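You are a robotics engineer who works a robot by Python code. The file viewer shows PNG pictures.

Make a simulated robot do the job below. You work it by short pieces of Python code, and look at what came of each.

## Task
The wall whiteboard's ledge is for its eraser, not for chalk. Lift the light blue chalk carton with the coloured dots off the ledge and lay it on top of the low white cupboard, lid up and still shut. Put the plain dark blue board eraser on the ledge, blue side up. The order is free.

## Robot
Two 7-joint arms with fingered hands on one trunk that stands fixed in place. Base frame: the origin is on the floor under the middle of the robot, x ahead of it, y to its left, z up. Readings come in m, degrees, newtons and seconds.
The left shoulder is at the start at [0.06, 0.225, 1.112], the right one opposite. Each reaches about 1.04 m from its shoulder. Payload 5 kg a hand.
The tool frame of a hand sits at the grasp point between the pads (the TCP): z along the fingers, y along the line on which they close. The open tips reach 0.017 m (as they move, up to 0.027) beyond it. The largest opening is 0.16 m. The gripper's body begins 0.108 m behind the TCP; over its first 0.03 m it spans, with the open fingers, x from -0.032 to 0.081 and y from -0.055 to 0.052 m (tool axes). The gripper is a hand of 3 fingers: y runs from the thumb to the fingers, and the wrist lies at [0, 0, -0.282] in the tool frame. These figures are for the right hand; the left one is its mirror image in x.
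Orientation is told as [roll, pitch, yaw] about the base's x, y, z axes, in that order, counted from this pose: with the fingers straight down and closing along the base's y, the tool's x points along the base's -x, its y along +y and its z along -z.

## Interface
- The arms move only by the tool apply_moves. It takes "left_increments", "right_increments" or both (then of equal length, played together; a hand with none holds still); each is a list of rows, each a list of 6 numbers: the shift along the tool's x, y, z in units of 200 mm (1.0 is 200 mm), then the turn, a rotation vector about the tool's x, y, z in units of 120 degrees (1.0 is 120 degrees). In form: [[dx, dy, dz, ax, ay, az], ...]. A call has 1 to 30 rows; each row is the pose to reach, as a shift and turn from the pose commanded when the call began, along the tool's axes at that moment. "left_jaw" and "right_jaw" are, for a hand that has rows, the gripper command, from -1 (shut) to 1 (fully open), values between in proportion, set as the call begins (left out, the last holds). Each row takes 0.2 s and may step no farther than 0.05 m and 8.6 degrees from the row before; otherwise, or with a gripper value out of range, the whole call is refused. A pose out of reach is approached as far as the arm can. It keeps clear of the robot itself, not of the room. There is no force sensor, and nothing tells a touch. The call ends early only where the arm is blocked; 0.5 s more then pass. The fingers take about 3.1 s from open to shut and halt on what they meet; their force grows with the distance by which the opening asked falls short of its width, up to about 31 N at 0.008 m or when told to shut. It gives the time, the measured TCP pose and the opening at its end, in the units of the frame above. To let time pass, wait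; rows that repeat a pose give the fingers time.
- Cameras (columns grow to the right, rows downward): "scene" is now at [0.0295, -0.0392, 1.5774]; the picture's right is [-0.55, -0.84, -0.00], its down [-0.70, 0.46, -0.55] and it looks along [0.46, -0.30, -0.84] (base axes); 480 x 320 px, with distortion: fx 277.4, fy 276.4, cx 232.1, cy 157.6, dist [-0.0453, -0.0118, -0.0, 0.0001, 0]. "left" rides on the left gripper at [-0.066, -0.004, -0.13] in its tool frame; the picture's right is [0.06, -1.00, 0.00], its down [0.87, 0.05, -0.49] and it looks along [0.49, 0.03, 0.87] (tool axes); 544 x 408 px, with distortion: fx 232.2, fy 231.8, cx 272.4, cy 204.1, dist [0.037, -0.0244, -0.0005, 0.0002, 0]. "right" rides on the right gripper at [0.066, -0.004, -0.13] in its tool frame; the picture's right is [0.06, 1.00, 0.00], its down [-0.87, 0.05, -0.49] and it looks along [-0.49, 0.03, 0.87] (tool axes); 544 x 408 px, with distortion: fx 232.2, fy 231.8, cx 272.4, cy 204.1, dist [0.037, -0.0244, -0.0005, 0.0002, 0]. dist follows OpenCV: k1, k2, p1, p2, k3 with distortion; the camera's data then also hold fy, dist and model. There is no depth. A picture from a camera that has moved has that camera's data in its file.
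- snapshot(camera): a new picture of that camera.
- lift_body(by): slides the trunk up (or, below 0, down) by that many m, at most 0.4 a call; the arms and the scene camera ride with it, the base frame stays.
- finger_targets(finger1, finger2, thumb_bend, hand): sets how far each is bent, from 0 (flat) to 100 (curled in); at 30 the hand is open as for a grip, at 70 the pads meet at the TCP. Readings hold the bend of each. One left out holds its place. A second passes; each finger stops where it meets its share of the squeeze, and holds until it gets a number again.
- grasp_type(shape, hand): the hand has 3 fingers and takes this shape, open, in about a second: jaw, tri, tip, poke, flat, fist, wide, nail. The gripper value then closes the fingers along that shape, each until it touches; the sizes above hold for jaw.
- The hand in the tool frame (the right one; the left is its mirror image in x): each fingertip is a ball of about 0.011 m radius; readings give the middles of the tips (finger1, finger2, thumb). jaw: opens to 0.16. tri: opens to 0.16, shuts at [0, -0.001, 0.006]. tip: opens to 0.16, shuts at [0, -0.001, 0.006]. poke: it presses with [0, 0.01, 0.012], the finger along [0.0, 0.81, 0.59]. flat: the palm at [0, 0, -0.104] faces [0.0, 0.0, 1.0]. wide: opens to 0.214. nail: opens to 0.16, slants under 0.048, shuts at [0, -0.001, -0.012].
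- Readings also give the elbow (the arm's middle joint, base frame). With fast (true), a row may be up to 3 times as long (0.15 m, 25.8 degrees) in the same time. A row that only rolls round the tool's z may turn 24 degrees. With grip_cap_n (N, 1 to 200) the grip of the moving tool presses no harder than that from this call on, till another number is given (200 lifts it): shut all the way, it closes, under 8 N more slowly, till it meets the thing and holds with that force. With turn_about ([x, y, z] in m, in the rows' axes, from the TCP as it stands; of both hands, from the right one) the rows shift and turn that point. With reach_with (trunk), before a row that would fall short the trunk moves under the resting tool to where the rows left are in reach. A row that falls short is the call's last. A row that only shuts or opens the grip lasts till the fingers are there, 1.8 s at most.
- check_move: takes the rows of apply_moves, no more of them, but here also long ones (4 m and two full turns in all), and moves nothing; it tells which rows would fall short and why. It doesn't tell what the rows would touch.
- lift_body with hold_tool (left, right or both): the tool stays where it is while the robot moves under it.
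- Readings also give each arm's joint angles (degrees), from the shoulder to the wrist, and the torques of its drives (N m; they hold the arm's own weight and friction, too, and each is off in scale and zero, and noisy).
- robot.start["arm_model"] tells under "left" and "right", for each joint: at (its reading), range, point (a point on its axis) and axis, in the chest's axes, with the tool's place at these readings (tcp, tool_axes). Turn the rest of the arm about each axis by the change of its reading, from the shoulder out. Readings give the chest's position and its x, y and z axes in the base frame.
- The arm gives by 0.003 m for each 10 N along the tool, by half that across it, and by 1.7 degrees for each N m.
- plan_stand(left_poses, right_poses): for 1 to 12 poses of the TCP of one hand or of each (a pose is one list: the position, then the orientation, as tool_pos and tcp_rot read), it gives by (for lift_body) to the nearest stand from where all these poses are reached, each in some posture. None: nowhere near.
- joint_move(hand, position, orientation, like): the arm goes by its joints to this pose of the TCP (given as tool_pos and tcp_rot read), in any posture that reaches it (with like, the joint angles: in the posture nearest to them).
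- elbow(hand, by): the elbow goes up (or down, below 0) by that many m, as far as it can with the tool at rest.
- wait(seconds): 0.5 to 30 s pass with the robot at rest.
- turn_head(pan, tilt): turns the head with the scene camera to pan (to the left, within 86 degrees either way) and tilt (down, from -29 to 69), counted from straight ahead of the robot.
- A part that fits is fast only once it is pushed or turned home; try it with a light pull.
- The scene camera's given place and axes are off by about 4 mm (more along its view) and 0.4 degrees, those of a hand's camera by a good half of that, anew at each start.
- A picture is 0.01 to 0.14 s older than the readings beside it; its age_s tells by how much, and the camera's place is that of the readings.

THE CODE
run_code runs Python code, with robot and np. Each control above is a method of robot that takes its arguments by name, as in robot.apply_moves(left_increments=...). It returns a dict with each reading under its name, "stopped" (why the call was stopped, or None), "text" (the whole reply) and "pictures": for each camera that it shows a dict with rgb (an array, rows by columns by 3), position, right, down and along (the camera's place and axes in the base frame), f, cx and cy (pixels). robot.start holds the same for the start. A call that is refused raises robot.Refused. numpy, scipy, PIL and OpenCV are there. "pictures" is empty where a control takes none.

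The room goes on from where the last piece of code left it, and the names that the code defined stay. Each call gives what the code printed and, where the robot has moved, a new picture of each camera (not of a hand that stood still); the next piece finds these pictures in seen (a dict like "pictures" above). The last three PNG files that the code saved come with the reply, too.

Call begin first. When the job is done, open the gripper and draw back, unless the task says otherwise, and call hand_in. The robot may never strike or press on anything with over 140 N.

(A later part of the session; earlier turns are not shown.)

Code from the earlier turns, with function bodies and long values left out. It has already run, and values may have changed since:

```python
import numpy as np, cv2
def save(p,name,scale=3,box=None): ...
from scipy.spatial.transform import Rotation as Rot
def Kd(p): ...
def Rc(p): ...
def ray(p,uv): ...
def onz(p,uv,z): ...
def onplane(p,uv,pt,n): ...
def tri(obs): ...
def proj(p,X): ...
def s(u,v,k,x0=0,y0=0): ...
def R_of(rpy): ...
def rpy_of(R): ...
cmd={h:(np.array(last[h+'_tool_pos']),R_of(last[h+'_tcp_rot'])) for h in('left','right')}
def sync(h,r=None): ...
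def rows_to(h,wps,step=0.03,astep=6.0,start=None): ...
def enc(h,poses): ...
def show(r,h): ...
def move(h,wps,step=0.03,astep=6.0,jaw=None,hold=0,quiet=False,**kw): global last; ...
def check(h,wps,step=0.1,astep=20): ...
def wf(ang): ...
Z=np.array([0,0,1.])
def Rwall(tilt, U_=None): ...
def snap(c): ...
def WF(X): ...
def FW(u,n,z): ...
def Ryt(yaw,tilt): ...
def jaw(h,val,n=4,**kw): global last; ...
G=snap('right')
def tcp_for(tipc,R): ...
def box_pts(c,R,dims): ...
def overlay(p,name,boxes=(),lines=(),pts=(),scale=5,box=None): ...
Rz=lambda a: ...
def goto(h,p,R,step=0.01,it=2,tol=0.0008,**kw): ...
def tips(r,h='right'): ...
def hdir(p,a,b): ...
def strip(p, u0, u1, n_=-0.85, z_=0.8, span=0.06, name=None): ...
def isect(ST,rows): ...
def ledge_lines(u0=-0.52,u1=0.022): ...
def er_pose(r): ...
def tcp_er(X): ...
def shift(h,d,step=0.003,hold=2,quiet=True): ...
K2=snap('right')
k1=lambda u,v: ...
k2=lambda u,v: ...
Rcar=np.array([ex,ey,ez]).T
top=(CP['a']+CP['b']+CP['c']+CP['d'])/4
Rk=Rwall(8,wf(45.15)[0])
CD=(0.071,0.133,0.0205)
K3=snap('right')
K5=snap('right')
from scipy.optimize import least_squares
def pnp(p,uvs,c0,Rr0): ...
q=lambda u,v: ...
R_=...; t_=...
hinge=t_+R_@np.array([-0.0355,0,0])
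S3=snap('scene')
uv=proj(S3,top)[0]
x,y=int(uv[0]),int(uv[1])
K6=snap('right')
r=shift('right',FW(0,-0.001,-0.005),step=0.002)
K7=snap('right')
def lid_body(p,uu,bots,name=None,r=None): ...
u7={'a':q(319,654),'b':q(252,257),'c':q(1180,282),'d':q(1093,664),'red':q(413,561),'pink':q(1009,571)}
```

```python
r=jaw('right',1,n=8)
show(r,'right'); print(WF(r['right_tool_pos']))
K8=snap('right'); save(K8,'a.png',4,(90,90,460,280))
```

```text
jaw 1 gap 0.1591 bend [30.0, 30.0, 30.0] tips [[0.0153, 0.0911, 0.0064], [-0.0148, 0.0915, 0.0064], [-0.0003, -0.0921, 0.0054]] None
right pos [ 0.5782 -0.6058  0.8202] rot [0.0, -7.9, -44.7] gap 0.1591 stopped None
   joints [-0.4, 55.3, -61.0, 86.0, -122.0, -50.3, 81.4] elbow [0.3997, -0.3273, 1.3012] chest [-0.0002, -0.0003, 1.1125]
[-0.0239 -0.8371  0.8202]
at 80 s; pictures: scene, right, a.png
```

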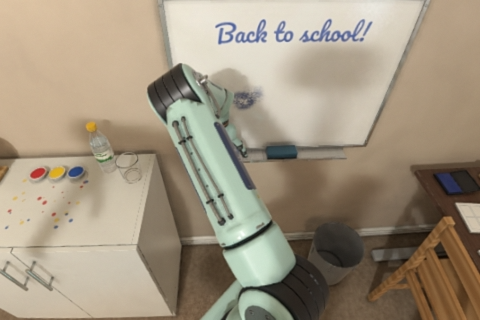

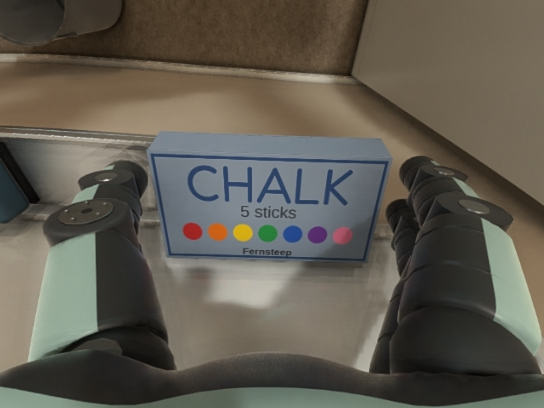

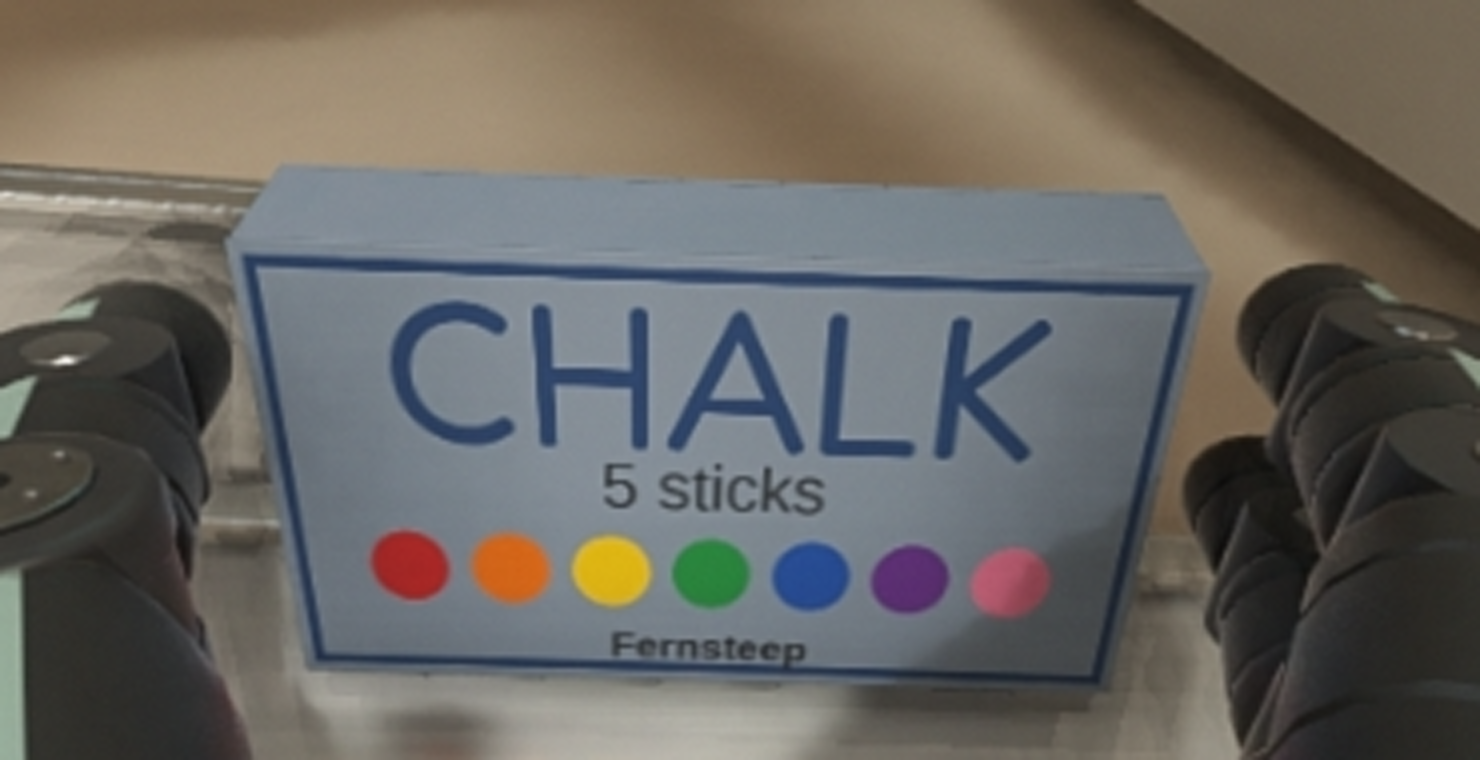

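```python
r=move('right',[(cmd['right'][0]+FW(0,0.005,0.055),Rk)],step=0.008)
r=move('right',[(FW(0.0,-0.76,0.91),Rwall(20))],step=0.02)
Rr=Rz(-45)@Rwall(42)
w=[(FW(0.09,-0.74,0.86),Rr)]
check('right',w)
r=move('right',w,step=0.02,astep=4,hold=2)
K9=snap('right'); save(K9,'a.png',2.5)
uv=proj(K9,top)[0]; x,y=int(uv[0]),int(uv[1]); print(uv); bx9=(x-80,y-55,x+80,y+55)
save(K9,'b.png',9,bx9)
```

```text
right pos [ 0.5773 -0.6027  0.877 ] rot [0.0, -7.9, -44.7] gap 0.1591 stopped None
   joints [-4.8, 51.3, -65.2, 86.8, -124.1, -55.3, 85.3] elbow [0.3846, -0.314, 1.3333] chest [-0.0002, -0.0002, 1.1125]
right pos [ 0.5395 -0.5313  0.912 ] rot [0.0, -19.9, -44.8] gap 0.1591 stopped None
   joints [-24.7, 40.6, -70.6, 113.7, -126.2, -26.6, 70.3] elbow [0.3184, -0.2548, 1.4188] chest [-0.0002, -0.0004, 1.1121]
every row is in reach
right fingertips at the last pose, as now bent (base frame): [[0.68, -0.448, 0.845], [0.68, -0.471, 0.865], [0.497, -0.46, 0.856]]
right pos [ 0.5882 -0.4555  0.8602] rot [-0.1, -42.2, -89.3] gap 0.1591 stopped None
   joints [-41.9, 92.9, -88.7, 103.5, -117.7, -44.5, 150.8] elbow [0.3844, 0.0077, 1.177] chest [-0.0004, -0.0003, 1.1122]
[263.6685 206.6227]
at 87 s; pictures: scene, right, a.png, b.png
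```

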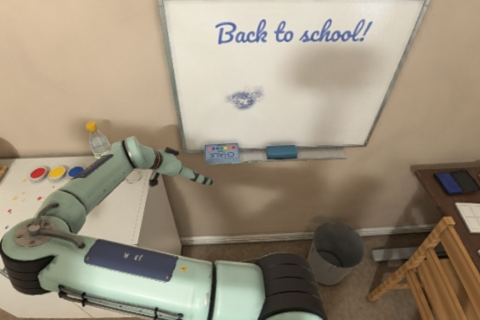

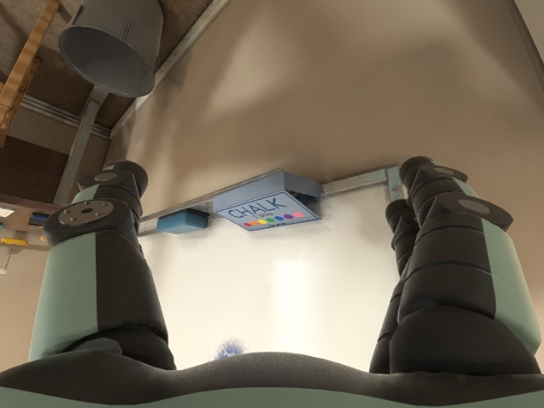

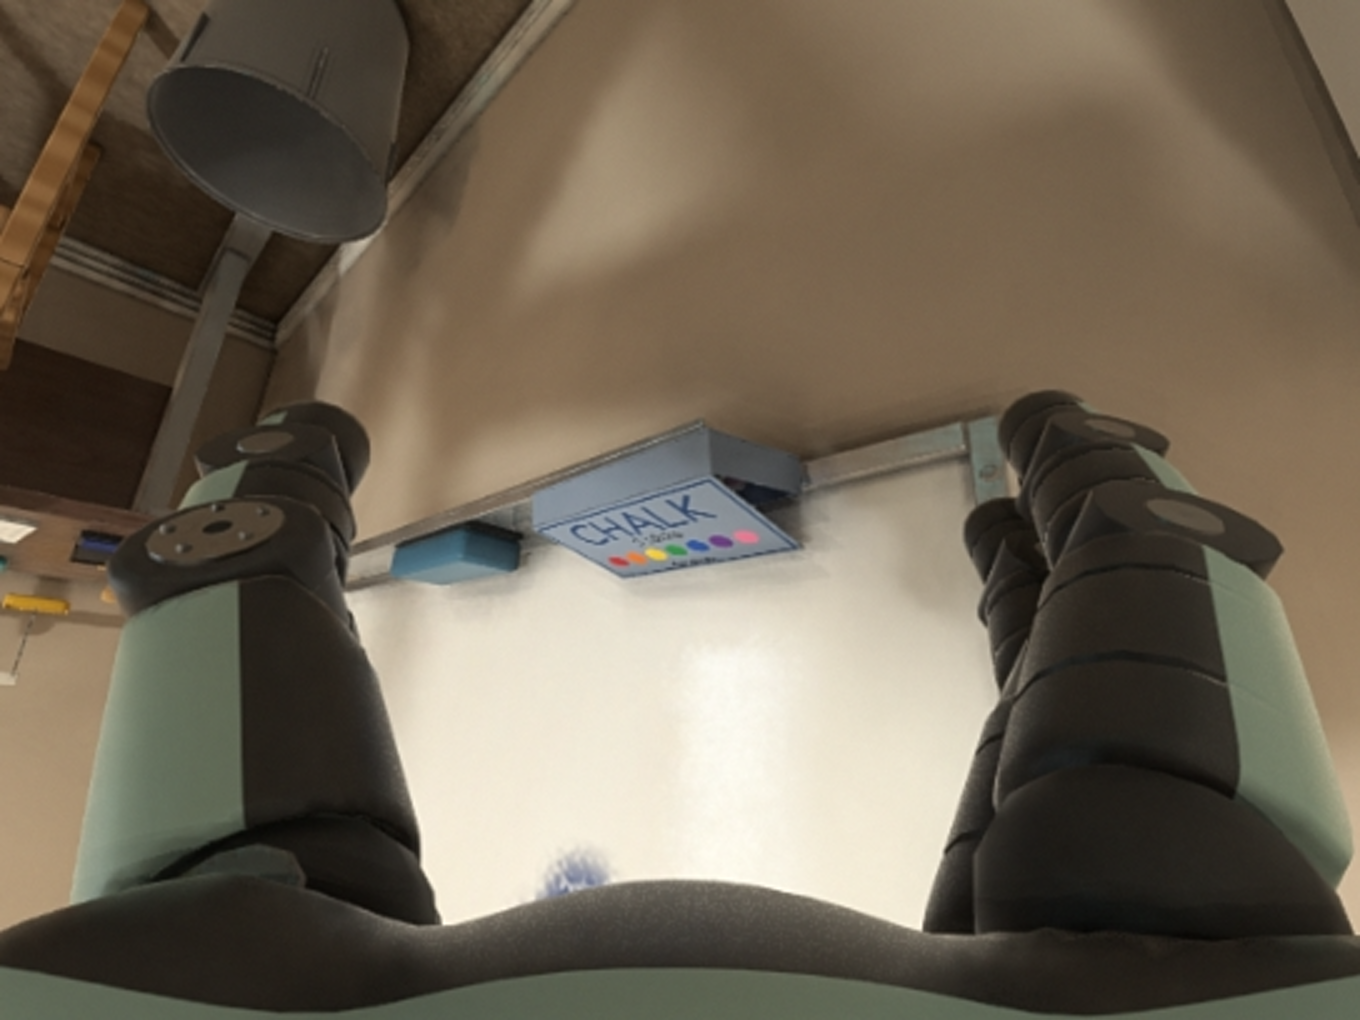

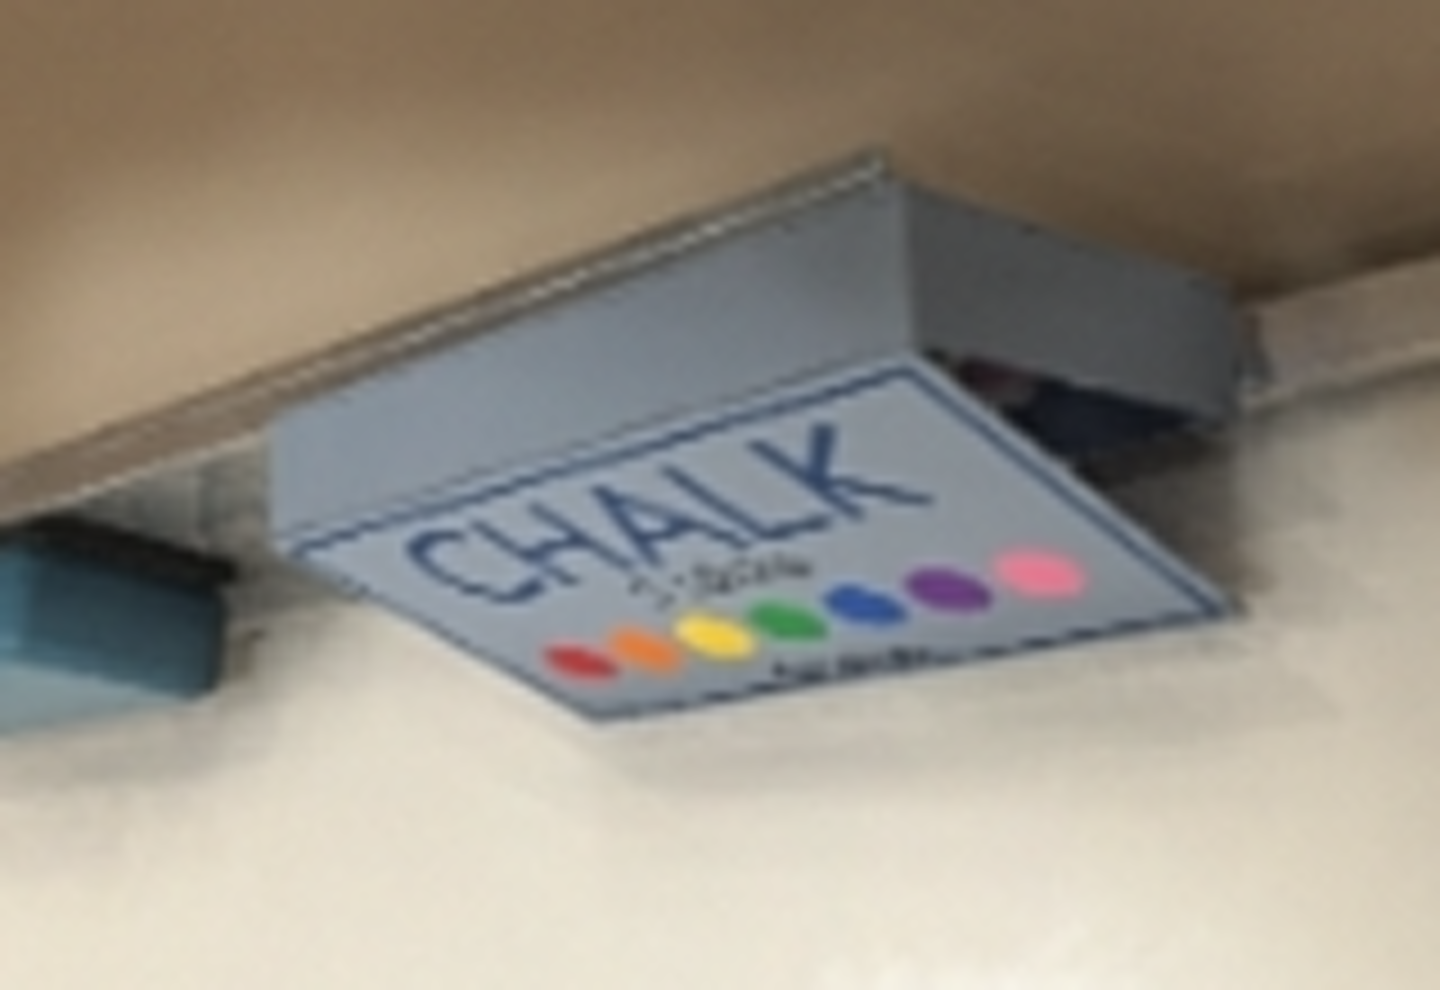

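```python
u8={'a':q(319,657),'b':q(249,261),'c':q(1186,290),'d':q(1098,680),'red':q(409,565),'pink':q(1010,582)}
cb,Rb,_,_=lid_body(K8,u8,[q(282,165),q(1163,195)])
r=move('right',[(FW(0.0,-0.76,0.91),Rwall(20))],step=0.02,astep=4)
Rp=Rwall(10,wf(45.15)[0])
r=move('right',[(FW(-0.035,-0.80,0.90),Rp)],step=0.02,astep=3,jaw=-1,grip_cap_n=15)
r=jaw('right',-1,n=14)
r=move('right',[(FW(-0.035,-0.845,0.875),Rp)],step=0.008,hold=2)
print([WF(t) for t in tips(r)])
K10=snap('right'); save(K10,'a.png',2.5)
```

```text
lid top [-0.0268 -0.8441  0.8325] [  0.3332 -14.1547 -42.7757] err 0.43 open [20.9984] res [ 0.002   0.2699 -0.4348 -0.4432]
body [-0.0267 -0.8437  0.8094] [  0.3254   6.8434 -42.6555]
  bottom corners [array([-0.0944, -0.8096,  0.8031]), array([ 0.0385, -0.805 ,  0.8038]), array([-0.0919, -0.8801,  0.7946]), array([ 0.041 , -0.8754,  0.7954])]
right pos [ 0.54   -0.533   0.9101] rot [-0.2, -20.2, -44.6] gap 0.1591 stopped None
   joints [-25.2, 42.5, -72.2, 113.5, -122.1, -27.9, 67.7] elbow [0.3297, -0.2399, 1.412] chest [-0.0002, -0.0002, 1.1121]
right pos [ 0.5426 -0.5852  0.8984] rot [0.1, -9.7, -44.7] gap 0.1311 stopped None
   joints [-11.6, 46.6, -69.7, 97.2, -124.3, -49.8, 79.2] elbow [0.363, -0.2944, 1.3702] chest [-0.0002, -0.0003, 1.1121]
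jaw -1 gap 0.035 bend [61.0, 64.0, 60.0] tips [[0.0148, 0.0292, 0.0071], [-0.0153, 0.0229, 0.0065], [-0.0002, -0.0329, 0.0045]] None
right pos [ 0.5749 -0.6185  0.876 ] rot [0.1, -9.9, -44.9] gap 0.0003 stopped None
   joints [-4.0, 51.4, -66.0, 87.1, -122.0, -53.4, 81.7] elbow [0.3862, -0.3173, 1.3303] chest [-0.0003, -0.0002, 1.1121]
[array([-0.0312, -0.8301,  0.8683]), array([-0.0305, -0.8588,  0.874 ]), array([-0.0417, -0.8444,  0.8719])]
at 97 s; pictures: scene, right, a.png
```

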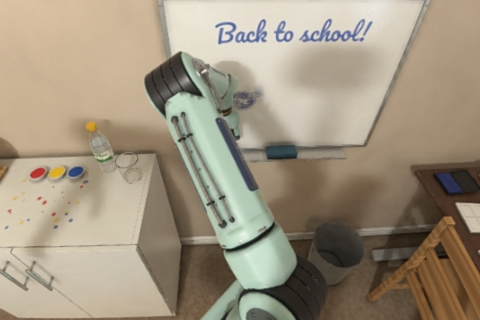

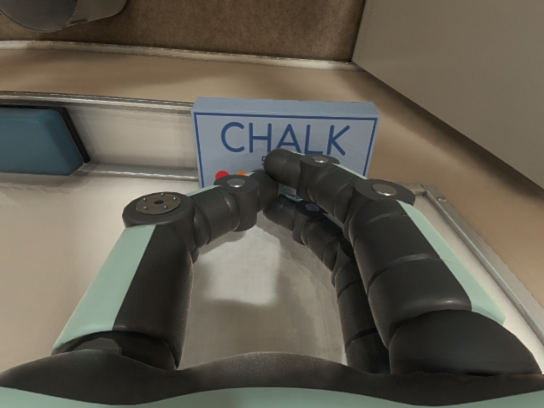

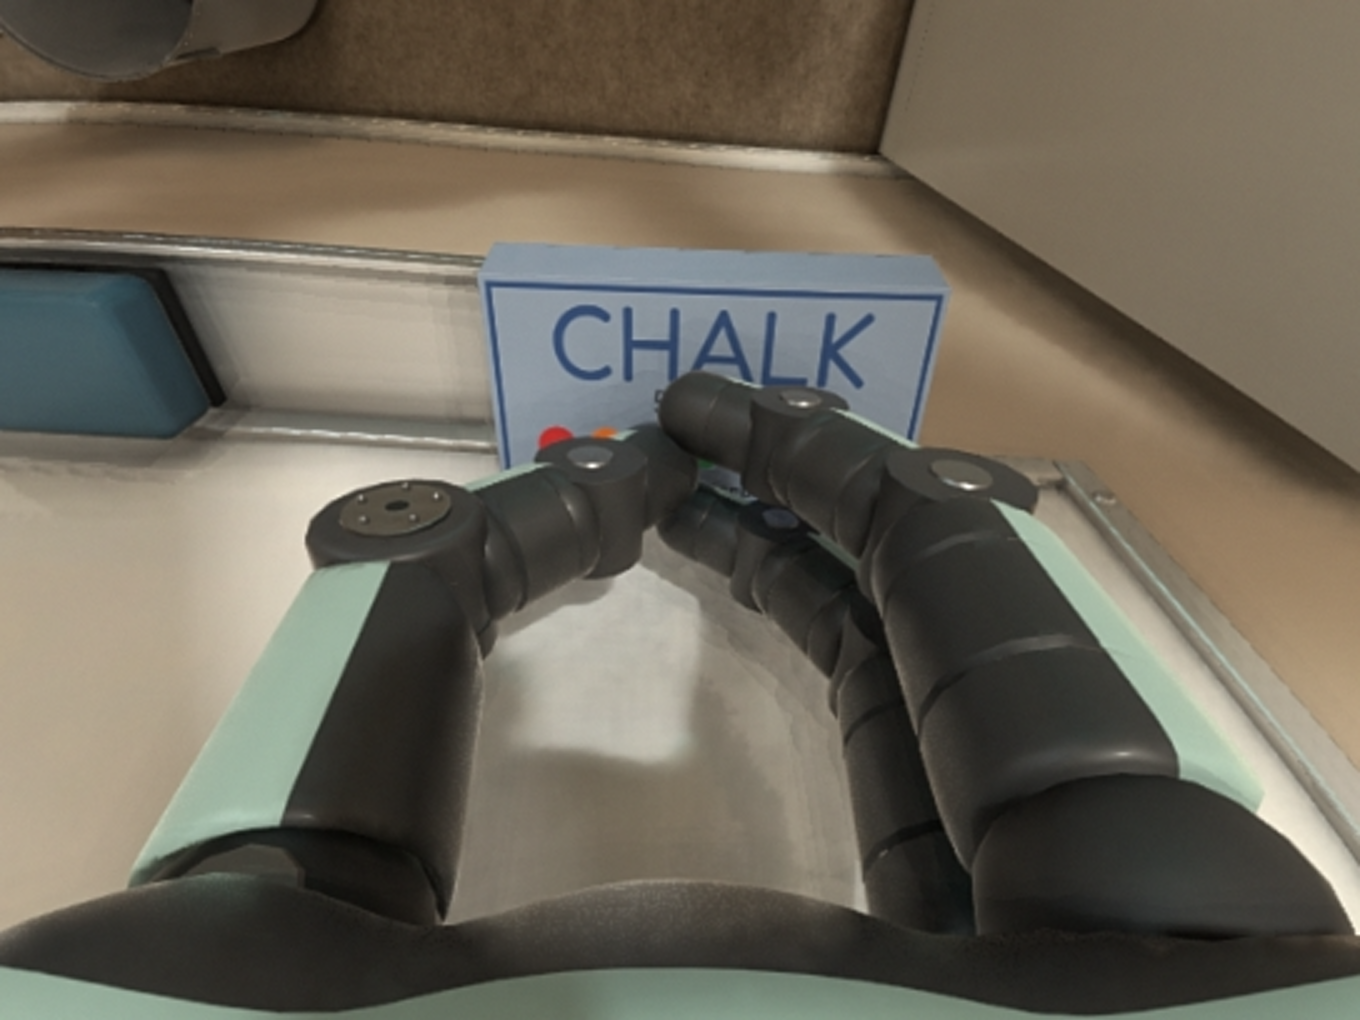

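```python
r=shift('right',FW(0,-0.002,-0.022),step=0.005); print([WF(t) for t in tips(r)],r['right_joint torques'])
r=shift('right',FW(0,0,-0.012),step=0.002); print([WF(t) for t in tips(r)],r['right_joint torques'],WF(cmd['right'][0]-np.array(r['right_tool_pos'])))
K11=snap('right'); save(K11,'a.png',4,(90,90,460,280))
r=shift('right',FW(0,0,-0.003),step=0.001); print([WF(t) for t in tips(r)],r['right_joint torques'],WF(cmd['right'][0]-np.array(r['right_tool_pos'])))
K12=snap('right'); save(K12,'b.png',4,(90,90,460,280))
```

```text
[array([-0.0312, -0.8316,  0.8444]), array([-0.0304, -0.8603,  0.8501]), array([-0.0417, -0.8459,  0.848 ])] [-12.65, -24.24, -5.56, -5.63, 0.18, 0.21, -0.02]
[array([-0.0306, -0.8334,  0.8352]), array([-0.0298, -0.8621,  0.8408]), array([-0.0411, -0.8477,  0.8388])] [-11.29, -23.41, -5.33, -5.07, 0.09, -0.05, 0.04] [-0.0004  0.     -0.0019]
[array([-0.0312, -0.8315,  0.8361]), array([-0.0302, -0.8608,  0.8405]), array([-0.042 , -0.8457,  0.8395])] [-10.15, -20.2, -5.47, -2.4, -0.44, -0.48, -0.18] [-0.     -0.0013 -0.0045]
at 105 s; pictures: scene, right, a.png, b.png
```

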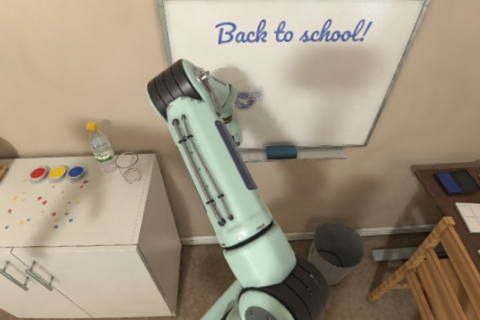

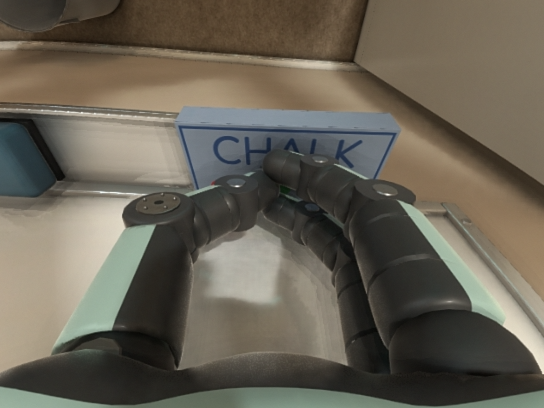

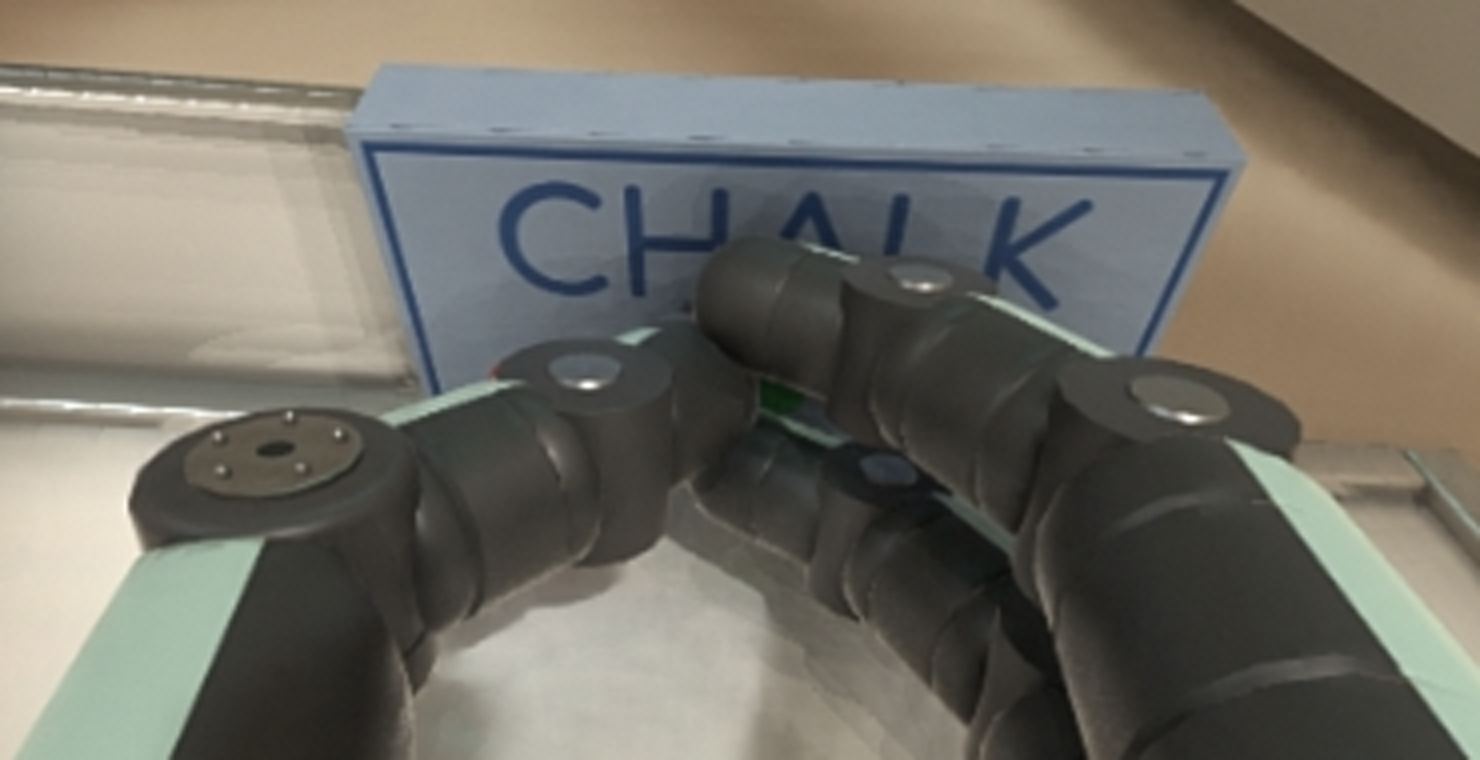

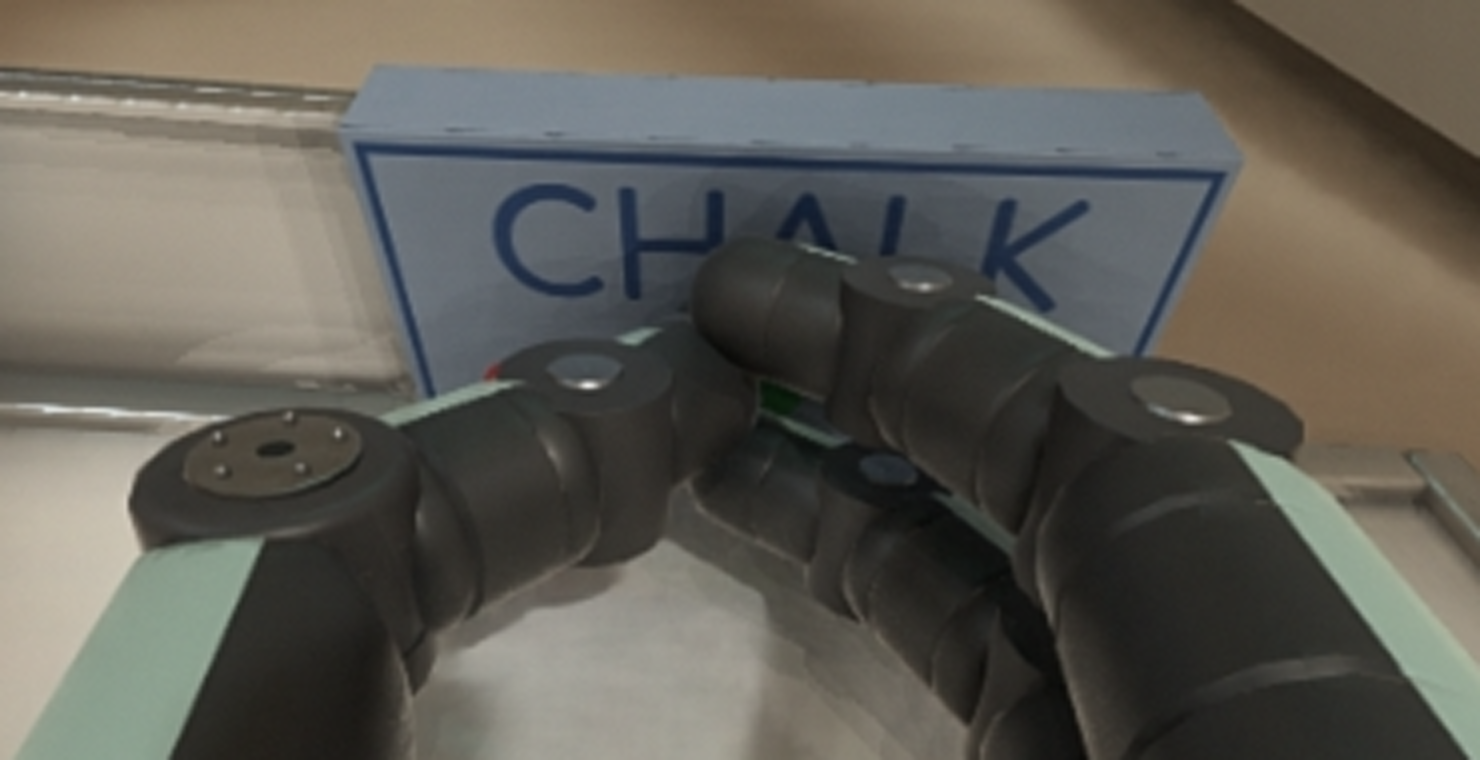

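```python
r=shift('right',FW(0,0.002,0.018),step=0.004)
r=shift('right',FW(0.008,0.010,0.020),step=0.008)
r=jaw('right',1,n=18); print(WF(r['right_tool_pos']),r['right_tcp_rot'])
K13=snap('right'); save(K13,'a.png',4,(90,90,460,280))
```

```text
jaw 1 gap 0.1587 bend [30.0, 30.0, 31.0] tips [[0.0146, 0.089, 0.0071], [-0.0148, 0.0911, 0.0073], [-0.0001, -0.0924, 0.0045]] None
[-0.0285 -0.8328  0.8746] [0.1, -9.9, -44.8]
at 115 s; pictures: scene, right, a.png
```

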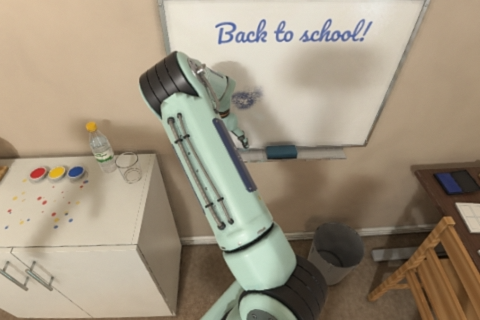

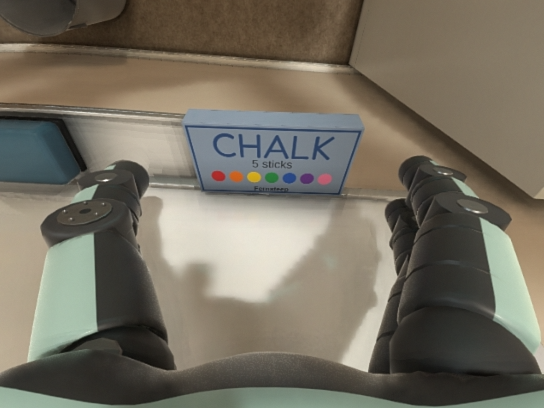

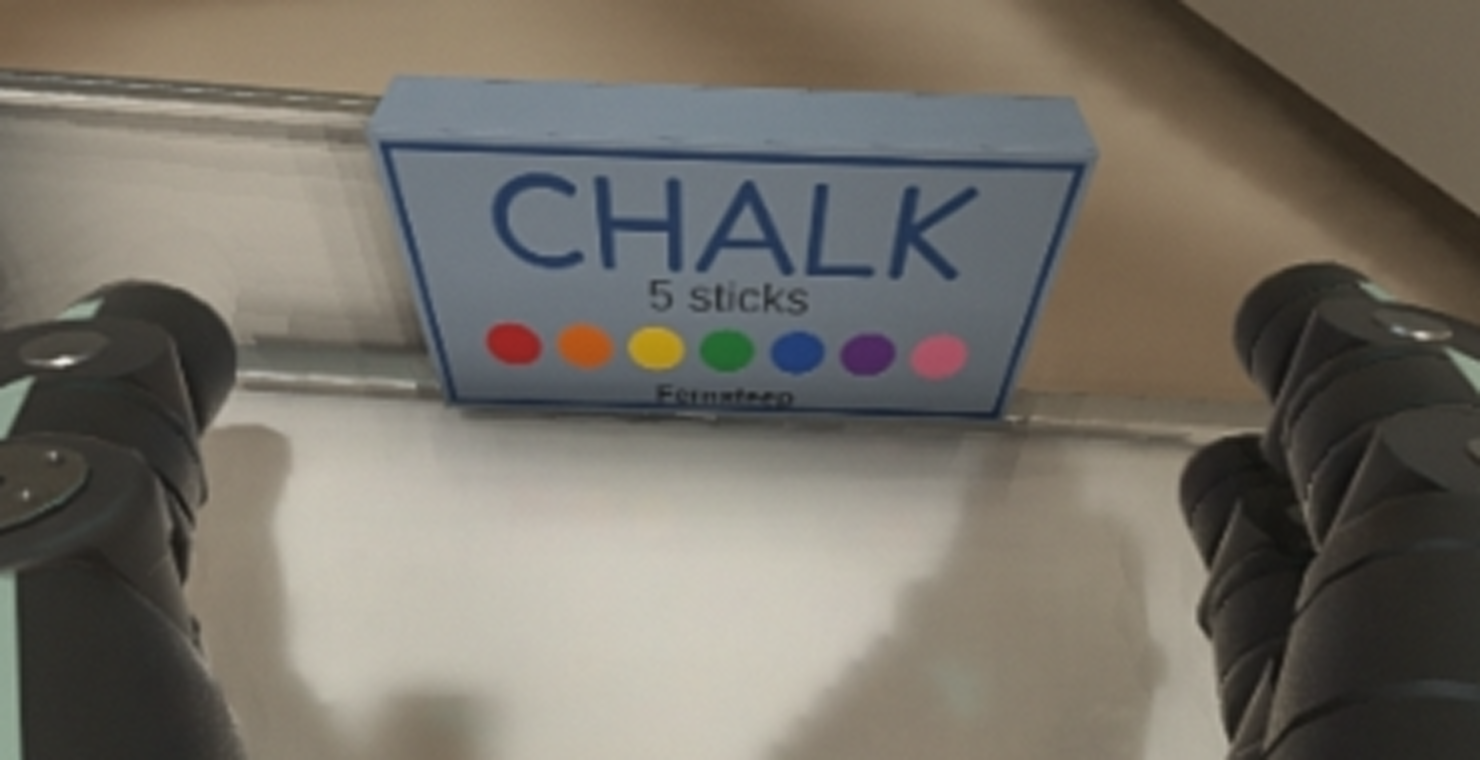

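```python
u13={'a':q(452,402),'b':q(386,147),'c':q(1085,168),'d':q(997,414),'red':q(513,344),'pink':q(939,357)}
cb,Rb,tl,Rlid=lid_body(K13,u13,[q(395,77),q(1074,99)],'a.png')
_,_,t8,R8=lid_body(K8,u8,[q(282,165),q(1163,195)])
gx,gy=np.meshgrid(np.linspace(-0.0345,0.0345,70),np.linspace(-0.0655,0.0655,132),indexing='ij')
GP=np.c_[gx.ravel(),gy.ravel(),np.zeros(gx.size)]
def samp(p,t,R,img):
    uv=proj(p,GP@R.T+t).reshape(70,132,2)
    from scipy.ndimage import map_coordinates
    return np.stack([map_coordinates(img[...,c],[uv[...,1],uv[...,0]],order=1,mode='nearest') for c in range(3)],-1)
def nrm(a,sg):
    a=np.log(a+10); a=cv2.GaussianBlur(a,(0,0),sg)-cv2.GaussianBlur(a,(0,0),sg*3+3); return a/a.std()
TPL=samp(K8,t8,R8,np.asarray(K8['rgb'],float))
def track(p,t0,R0_):
    img=np.asarray(p['rgb'],float); x=np.zeros(6)
    sc=np.array([1e-3]*3+[0.02]*3)
    for sg in (4,2,0.8):
        T=nrm(TPL,sg)
        f=lambda x:(nrm(samp(p,t0+x[:3]*1e-3,R0_@Rot.from_rotvec(x[3:]*0.02).as_matrix(),img),sg)-T).ravel()
        def J(x):
            return np.array([(f(x+0.1*e)-f(x-0.1*e))/0.2 for e in np.eye(6)]).T
        o=least_squares(f,x,J,max_nfev=15,loss='soft_l1'); x=o.x
    return t0+x[:3]*1e-3,R0_@Rot.from_rotvec(x[3:]*0.02).as_matrix(),np.sqrt(np.mean(o.fun**2))
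import time
for nm,p_,(t0,R00) in (('K13',K13,(tl,Rlid)),('K2',K2,(top,Rcar)),('K3',K3,(top,Rcar))):
    a=time.time(); t1,R1_,e=track(p_,t0,R00); print(nm,WF(t1),Rot.from_matrix(R1_).as_euler('xyz',degrees=True),e,time.time()-a)
```

```text
lid top [-0.028  -0.8447  0.8184] [ -1.1384   8.59   -43.5877] err 0.58 open [-0.7476] res [-0.1692 -0.1451  0.083   0.2201]
body [-0.0283 -0.8434  0.8087] [ -1.1363   7.8426 -43.5727]
  bottom corners [array([-0.0957, -0.8083,  0.8047]), array([ 0.0373, -0.8053,  0.802 ]), array([-0.0943, -0.8786,  0.795 ]), array([ 0.0387, -0.8756,  0.7924])]
lid top [-0.0268 -0.8441  0.8325] [  0.3332 -14.1547 -42.7757] err 0.43 open [20.9984] res [ 0.002   0.2699 -0.4348 -0.4432]
body [-0.0267 -0.8437  0.8094] [  0.3254   6.8434 -42.6555]
  bottom corners [array([-0.0944, -0.8096,  0.8031]), array([ 0.0385, -0.805 ,  0.8038]), array([-0.0919, -0.8801,  0.7946]), array([ 0.041 , -0.8754,  0.7954])]
K13 [-0.0288 -0.8449  0.8175] [  0.3414   8.339  -42.6759] 0.20547090331699633 3.973501682281494
K2 [-0.0261 -0.8471  0.8182] [  0.2369   7.6709 -44.6929] 0.21601940697529476 3.971299648284912
K3 [-0.0255 -0.8468  0.8177] [  0.254    7.7603 -44.6562] 0.1865743464213966 3.369649648666382
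at 115 s; pictures: a.png
```

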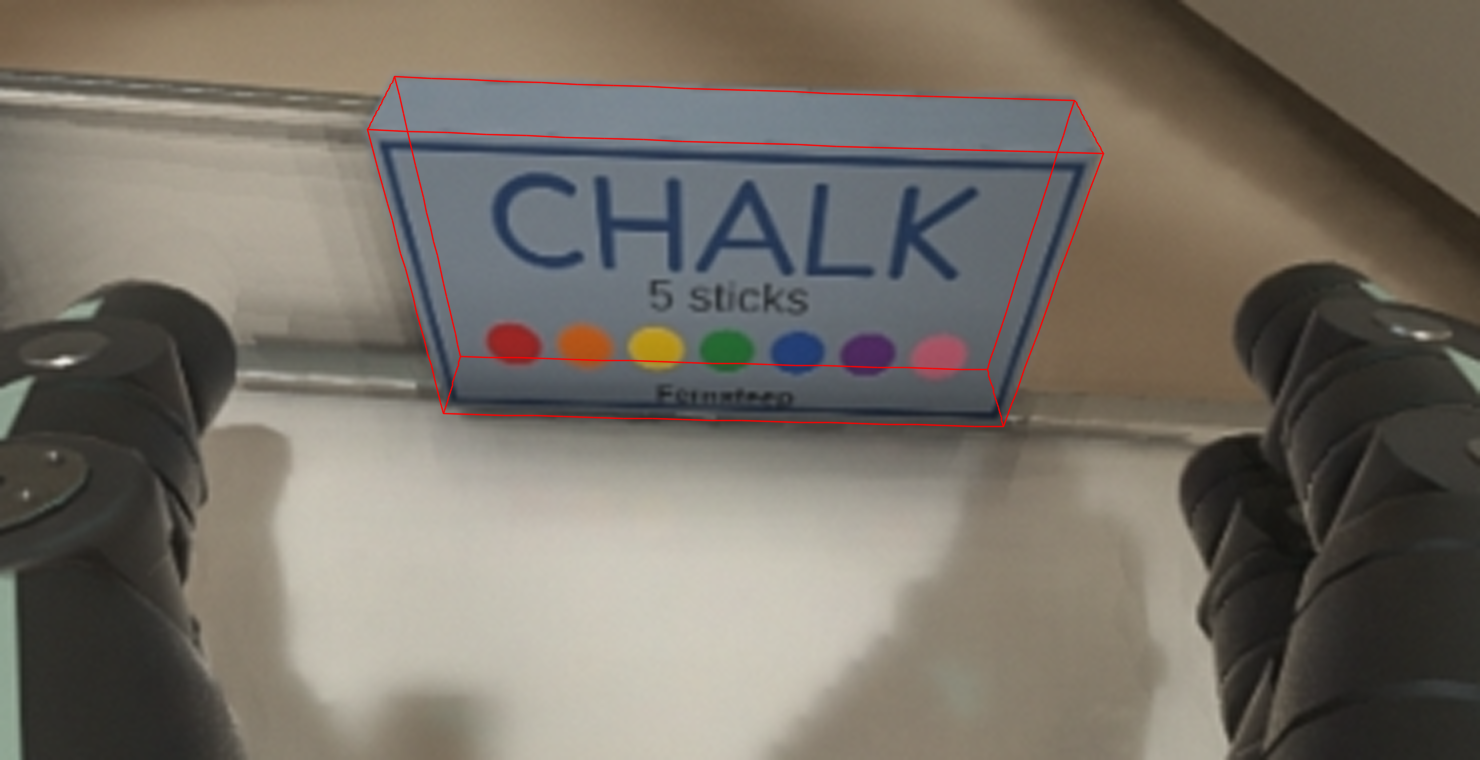

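```python
def ball_lines(p,tipsT,rad=(0.011,0.011,0.012)):
    # tipsT in tool frame; tool pose from the camera's nominal mount
    Rm=np.array([[0.0622,0.9981,0],[-0.8693,0.054,-0.4913],[-0.4903,0.0309,0.871]]).T
    Rt=Rc(p)@np.linalg.inv(Rm); pt=np.array(p['position'])-Rt@np.array([0.066,-0.004,-0.13])
    L=[]
    for t,ra in zip(tipsT,rad):
        c=pt+Rt@np.array(t); v=c-p['position']; d=np.linalg.norm(v); v/=d
        a=np.cross(v,[0,0,1.]);a/=np.linalg.norm(a);b=np.cross(v,a)
        cc=c-v*ra*ra/d; rr=ra*np.sqrt(1-(ra/d)**2)
        pts=[cc+rr*(a*np.cos(x)+b*np.sin(x)) for x in np.linspace(0,2*np.pi,37)]
        L+=list(zip(pts[:-1],pts[1:]))
    return L
overlay(K3,'a.png',lines=ball_lines(K3,[[0.015,0.091,0.006],[-0.015,0.091,0.006],[0,-0.092,0.005]]),scale=4,box=(70,130,470,260))
overlay(G,'b.png',lines=ball_lines(G,[[0.0148,0.0691,0.006],[-0.0149,0.0687,0.006],[0,-0.0711,0.005]]),scale=4,box=(70,130,470,260))
overlay(K10,'c.png',lines=ball_lines(K10,[[0.015,0.004,0.005],[-0.015,0.0045,0.005],[0,-0.0067,0.0045]]),scale=4,box=(70,130,470,260))
```

```text
at 115 s; pictures: a.png, b.png, c.png
```

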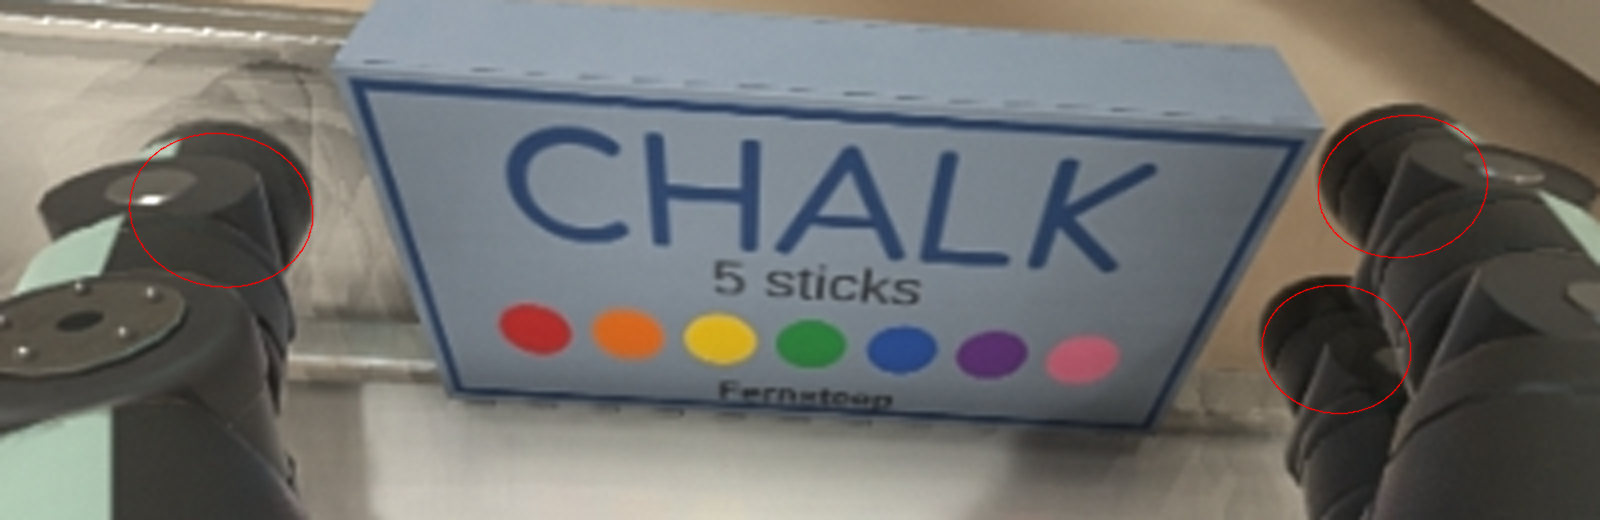

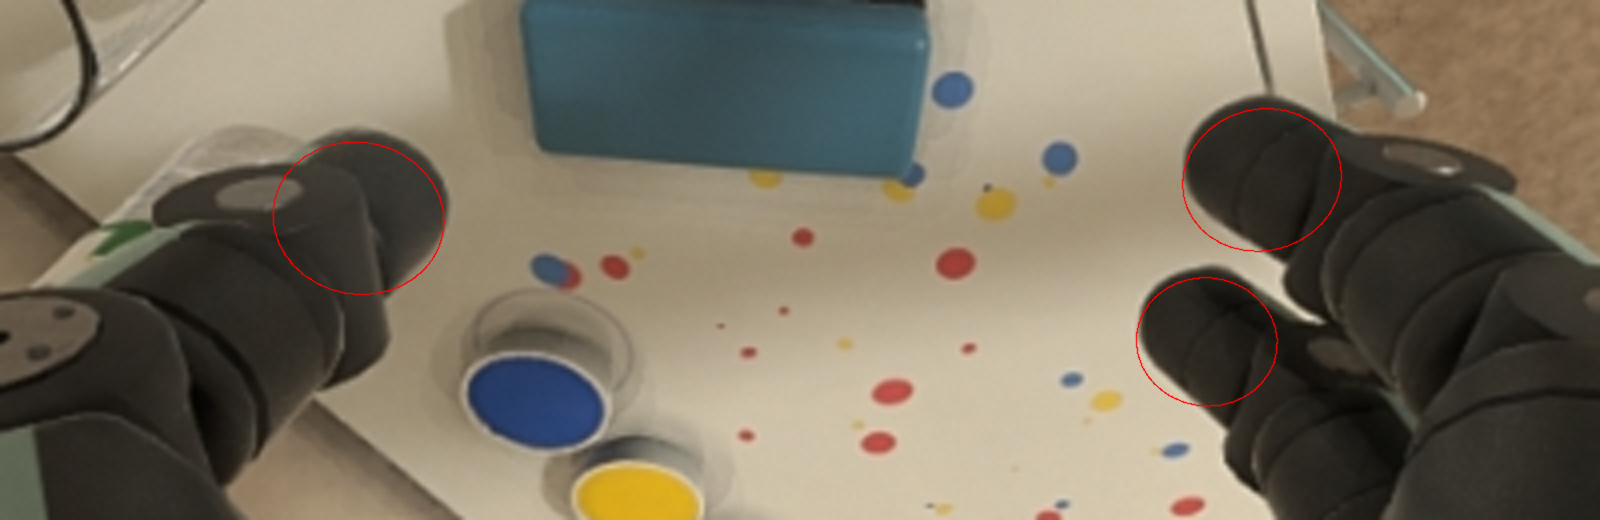

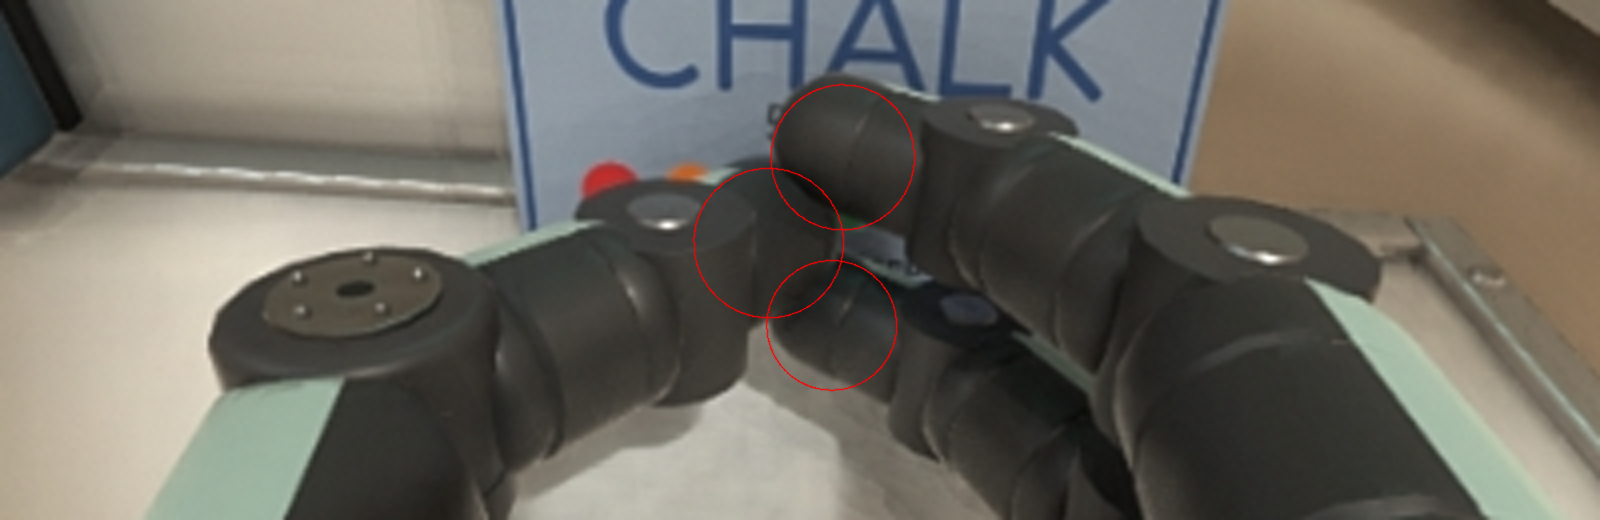

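```python
tl,Rlid,_=track(K13,tl,Rlid)
Rk=Rwall(7,wf(47.3)[0])
Rcar2=Rot.from_euler('xyz',[0,7.9,-42.7],degrees=True).as_matrix(); top2=FW(-0.0283,-0.8448,0.8178); Cc2=top2-Rcar2[:,2]*0.01025
pk=FW(-0.0268,-0.8425,0.8072+0.005)
check('right',[(pk,Rk)])
r=move('right',[(pk+Z*0.035,Rk)],step=0.008,astep=1,hold=2); print(WF(r['right_tool_pos']),r['right_joint torques'])
r=move('right',[(pk+Z*0.006,Rk)],step=0.005,hold=2); print(WF(r['right_tool_pos']),r['right_joint torques'])
for i in range(2):
    r=shift('right',-Z*0.0025,step=0.001); print(WF(r['right_tool_pos']),WF(cmd['right'][0]-np.array(r['right_tool_pos'])),r['right_tcp_rot'],r['right_joint torques'])
print([Rcar2.T@(t-Cc2) for t in tips(r)])
K14=snap('right')
overlay(K14,'a.png',[box_pts(Cc2,Rcar2,CD)],pts=tips(r),scale=4,box=(90,90,460,260))
```

```text
every row is in reach
right fingertips at the last pose, as now bent (base frame): [[0.63, -0.535, 0.803], [0.653, -0.555, 0.806], [0.517, -0.679, 0.807]]
right pos [ 0.5791 -0.6096  0.8464] rot [-0.1, -6.9, -42.8] gap 0.1587 stopped None
   joints [-1.3, 54.7, -63.9, 84.0, -120.9, -56.1, 81.9] elbow [0.3981, -0.3255, 1.3109] chest [-0.0003, -0.0001, 1.1121]
[-0.026  -0.8404  0.8464] [-13.48, -24.51, -7.0, -4.95, 0.07, 0.29, -0.11]
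right pos [ 0.5786 -0.6116  0.8159] rot [-0.1, -6.9, -42.8] gap 0.1587 stopped None
   joints [1.0, 56.3, -61.1, 84.2, -120.9, -52.5, 79.9] elbow [0.4023, -0.334, 1.294] chest [-0.0003, -0.0002, 1.1127]
[-0.0277 -0.8415  0.8159] [-13.32, -25.69, -6.3, -5.13, 0.25, 0.21, -0.14]
[-0.0259 -0.8411  0.8152] [-0.0009 -0.0014  0.0005] [-0.1, -6.9, -42.8] [-13.56, -25.92, -6.05, -5.24, 0.17, 0.12, -0.08]
[-0.0266 -0.8416  0.8115] [-0.0002 -0.0009  0.0017] [-0.1, -6.9, -42.8] [-13.71, -25.7, -5.37, -5.98, 0.1, -0.03, 0.06]
[array([-0.0143,  0.0908, -0.0071]), array([0.0141, 0.0929, 0.0002]), array([-0.0012, -0.0906, -0.0006])]
at 120 s; pictures: scene, right, a.png
```

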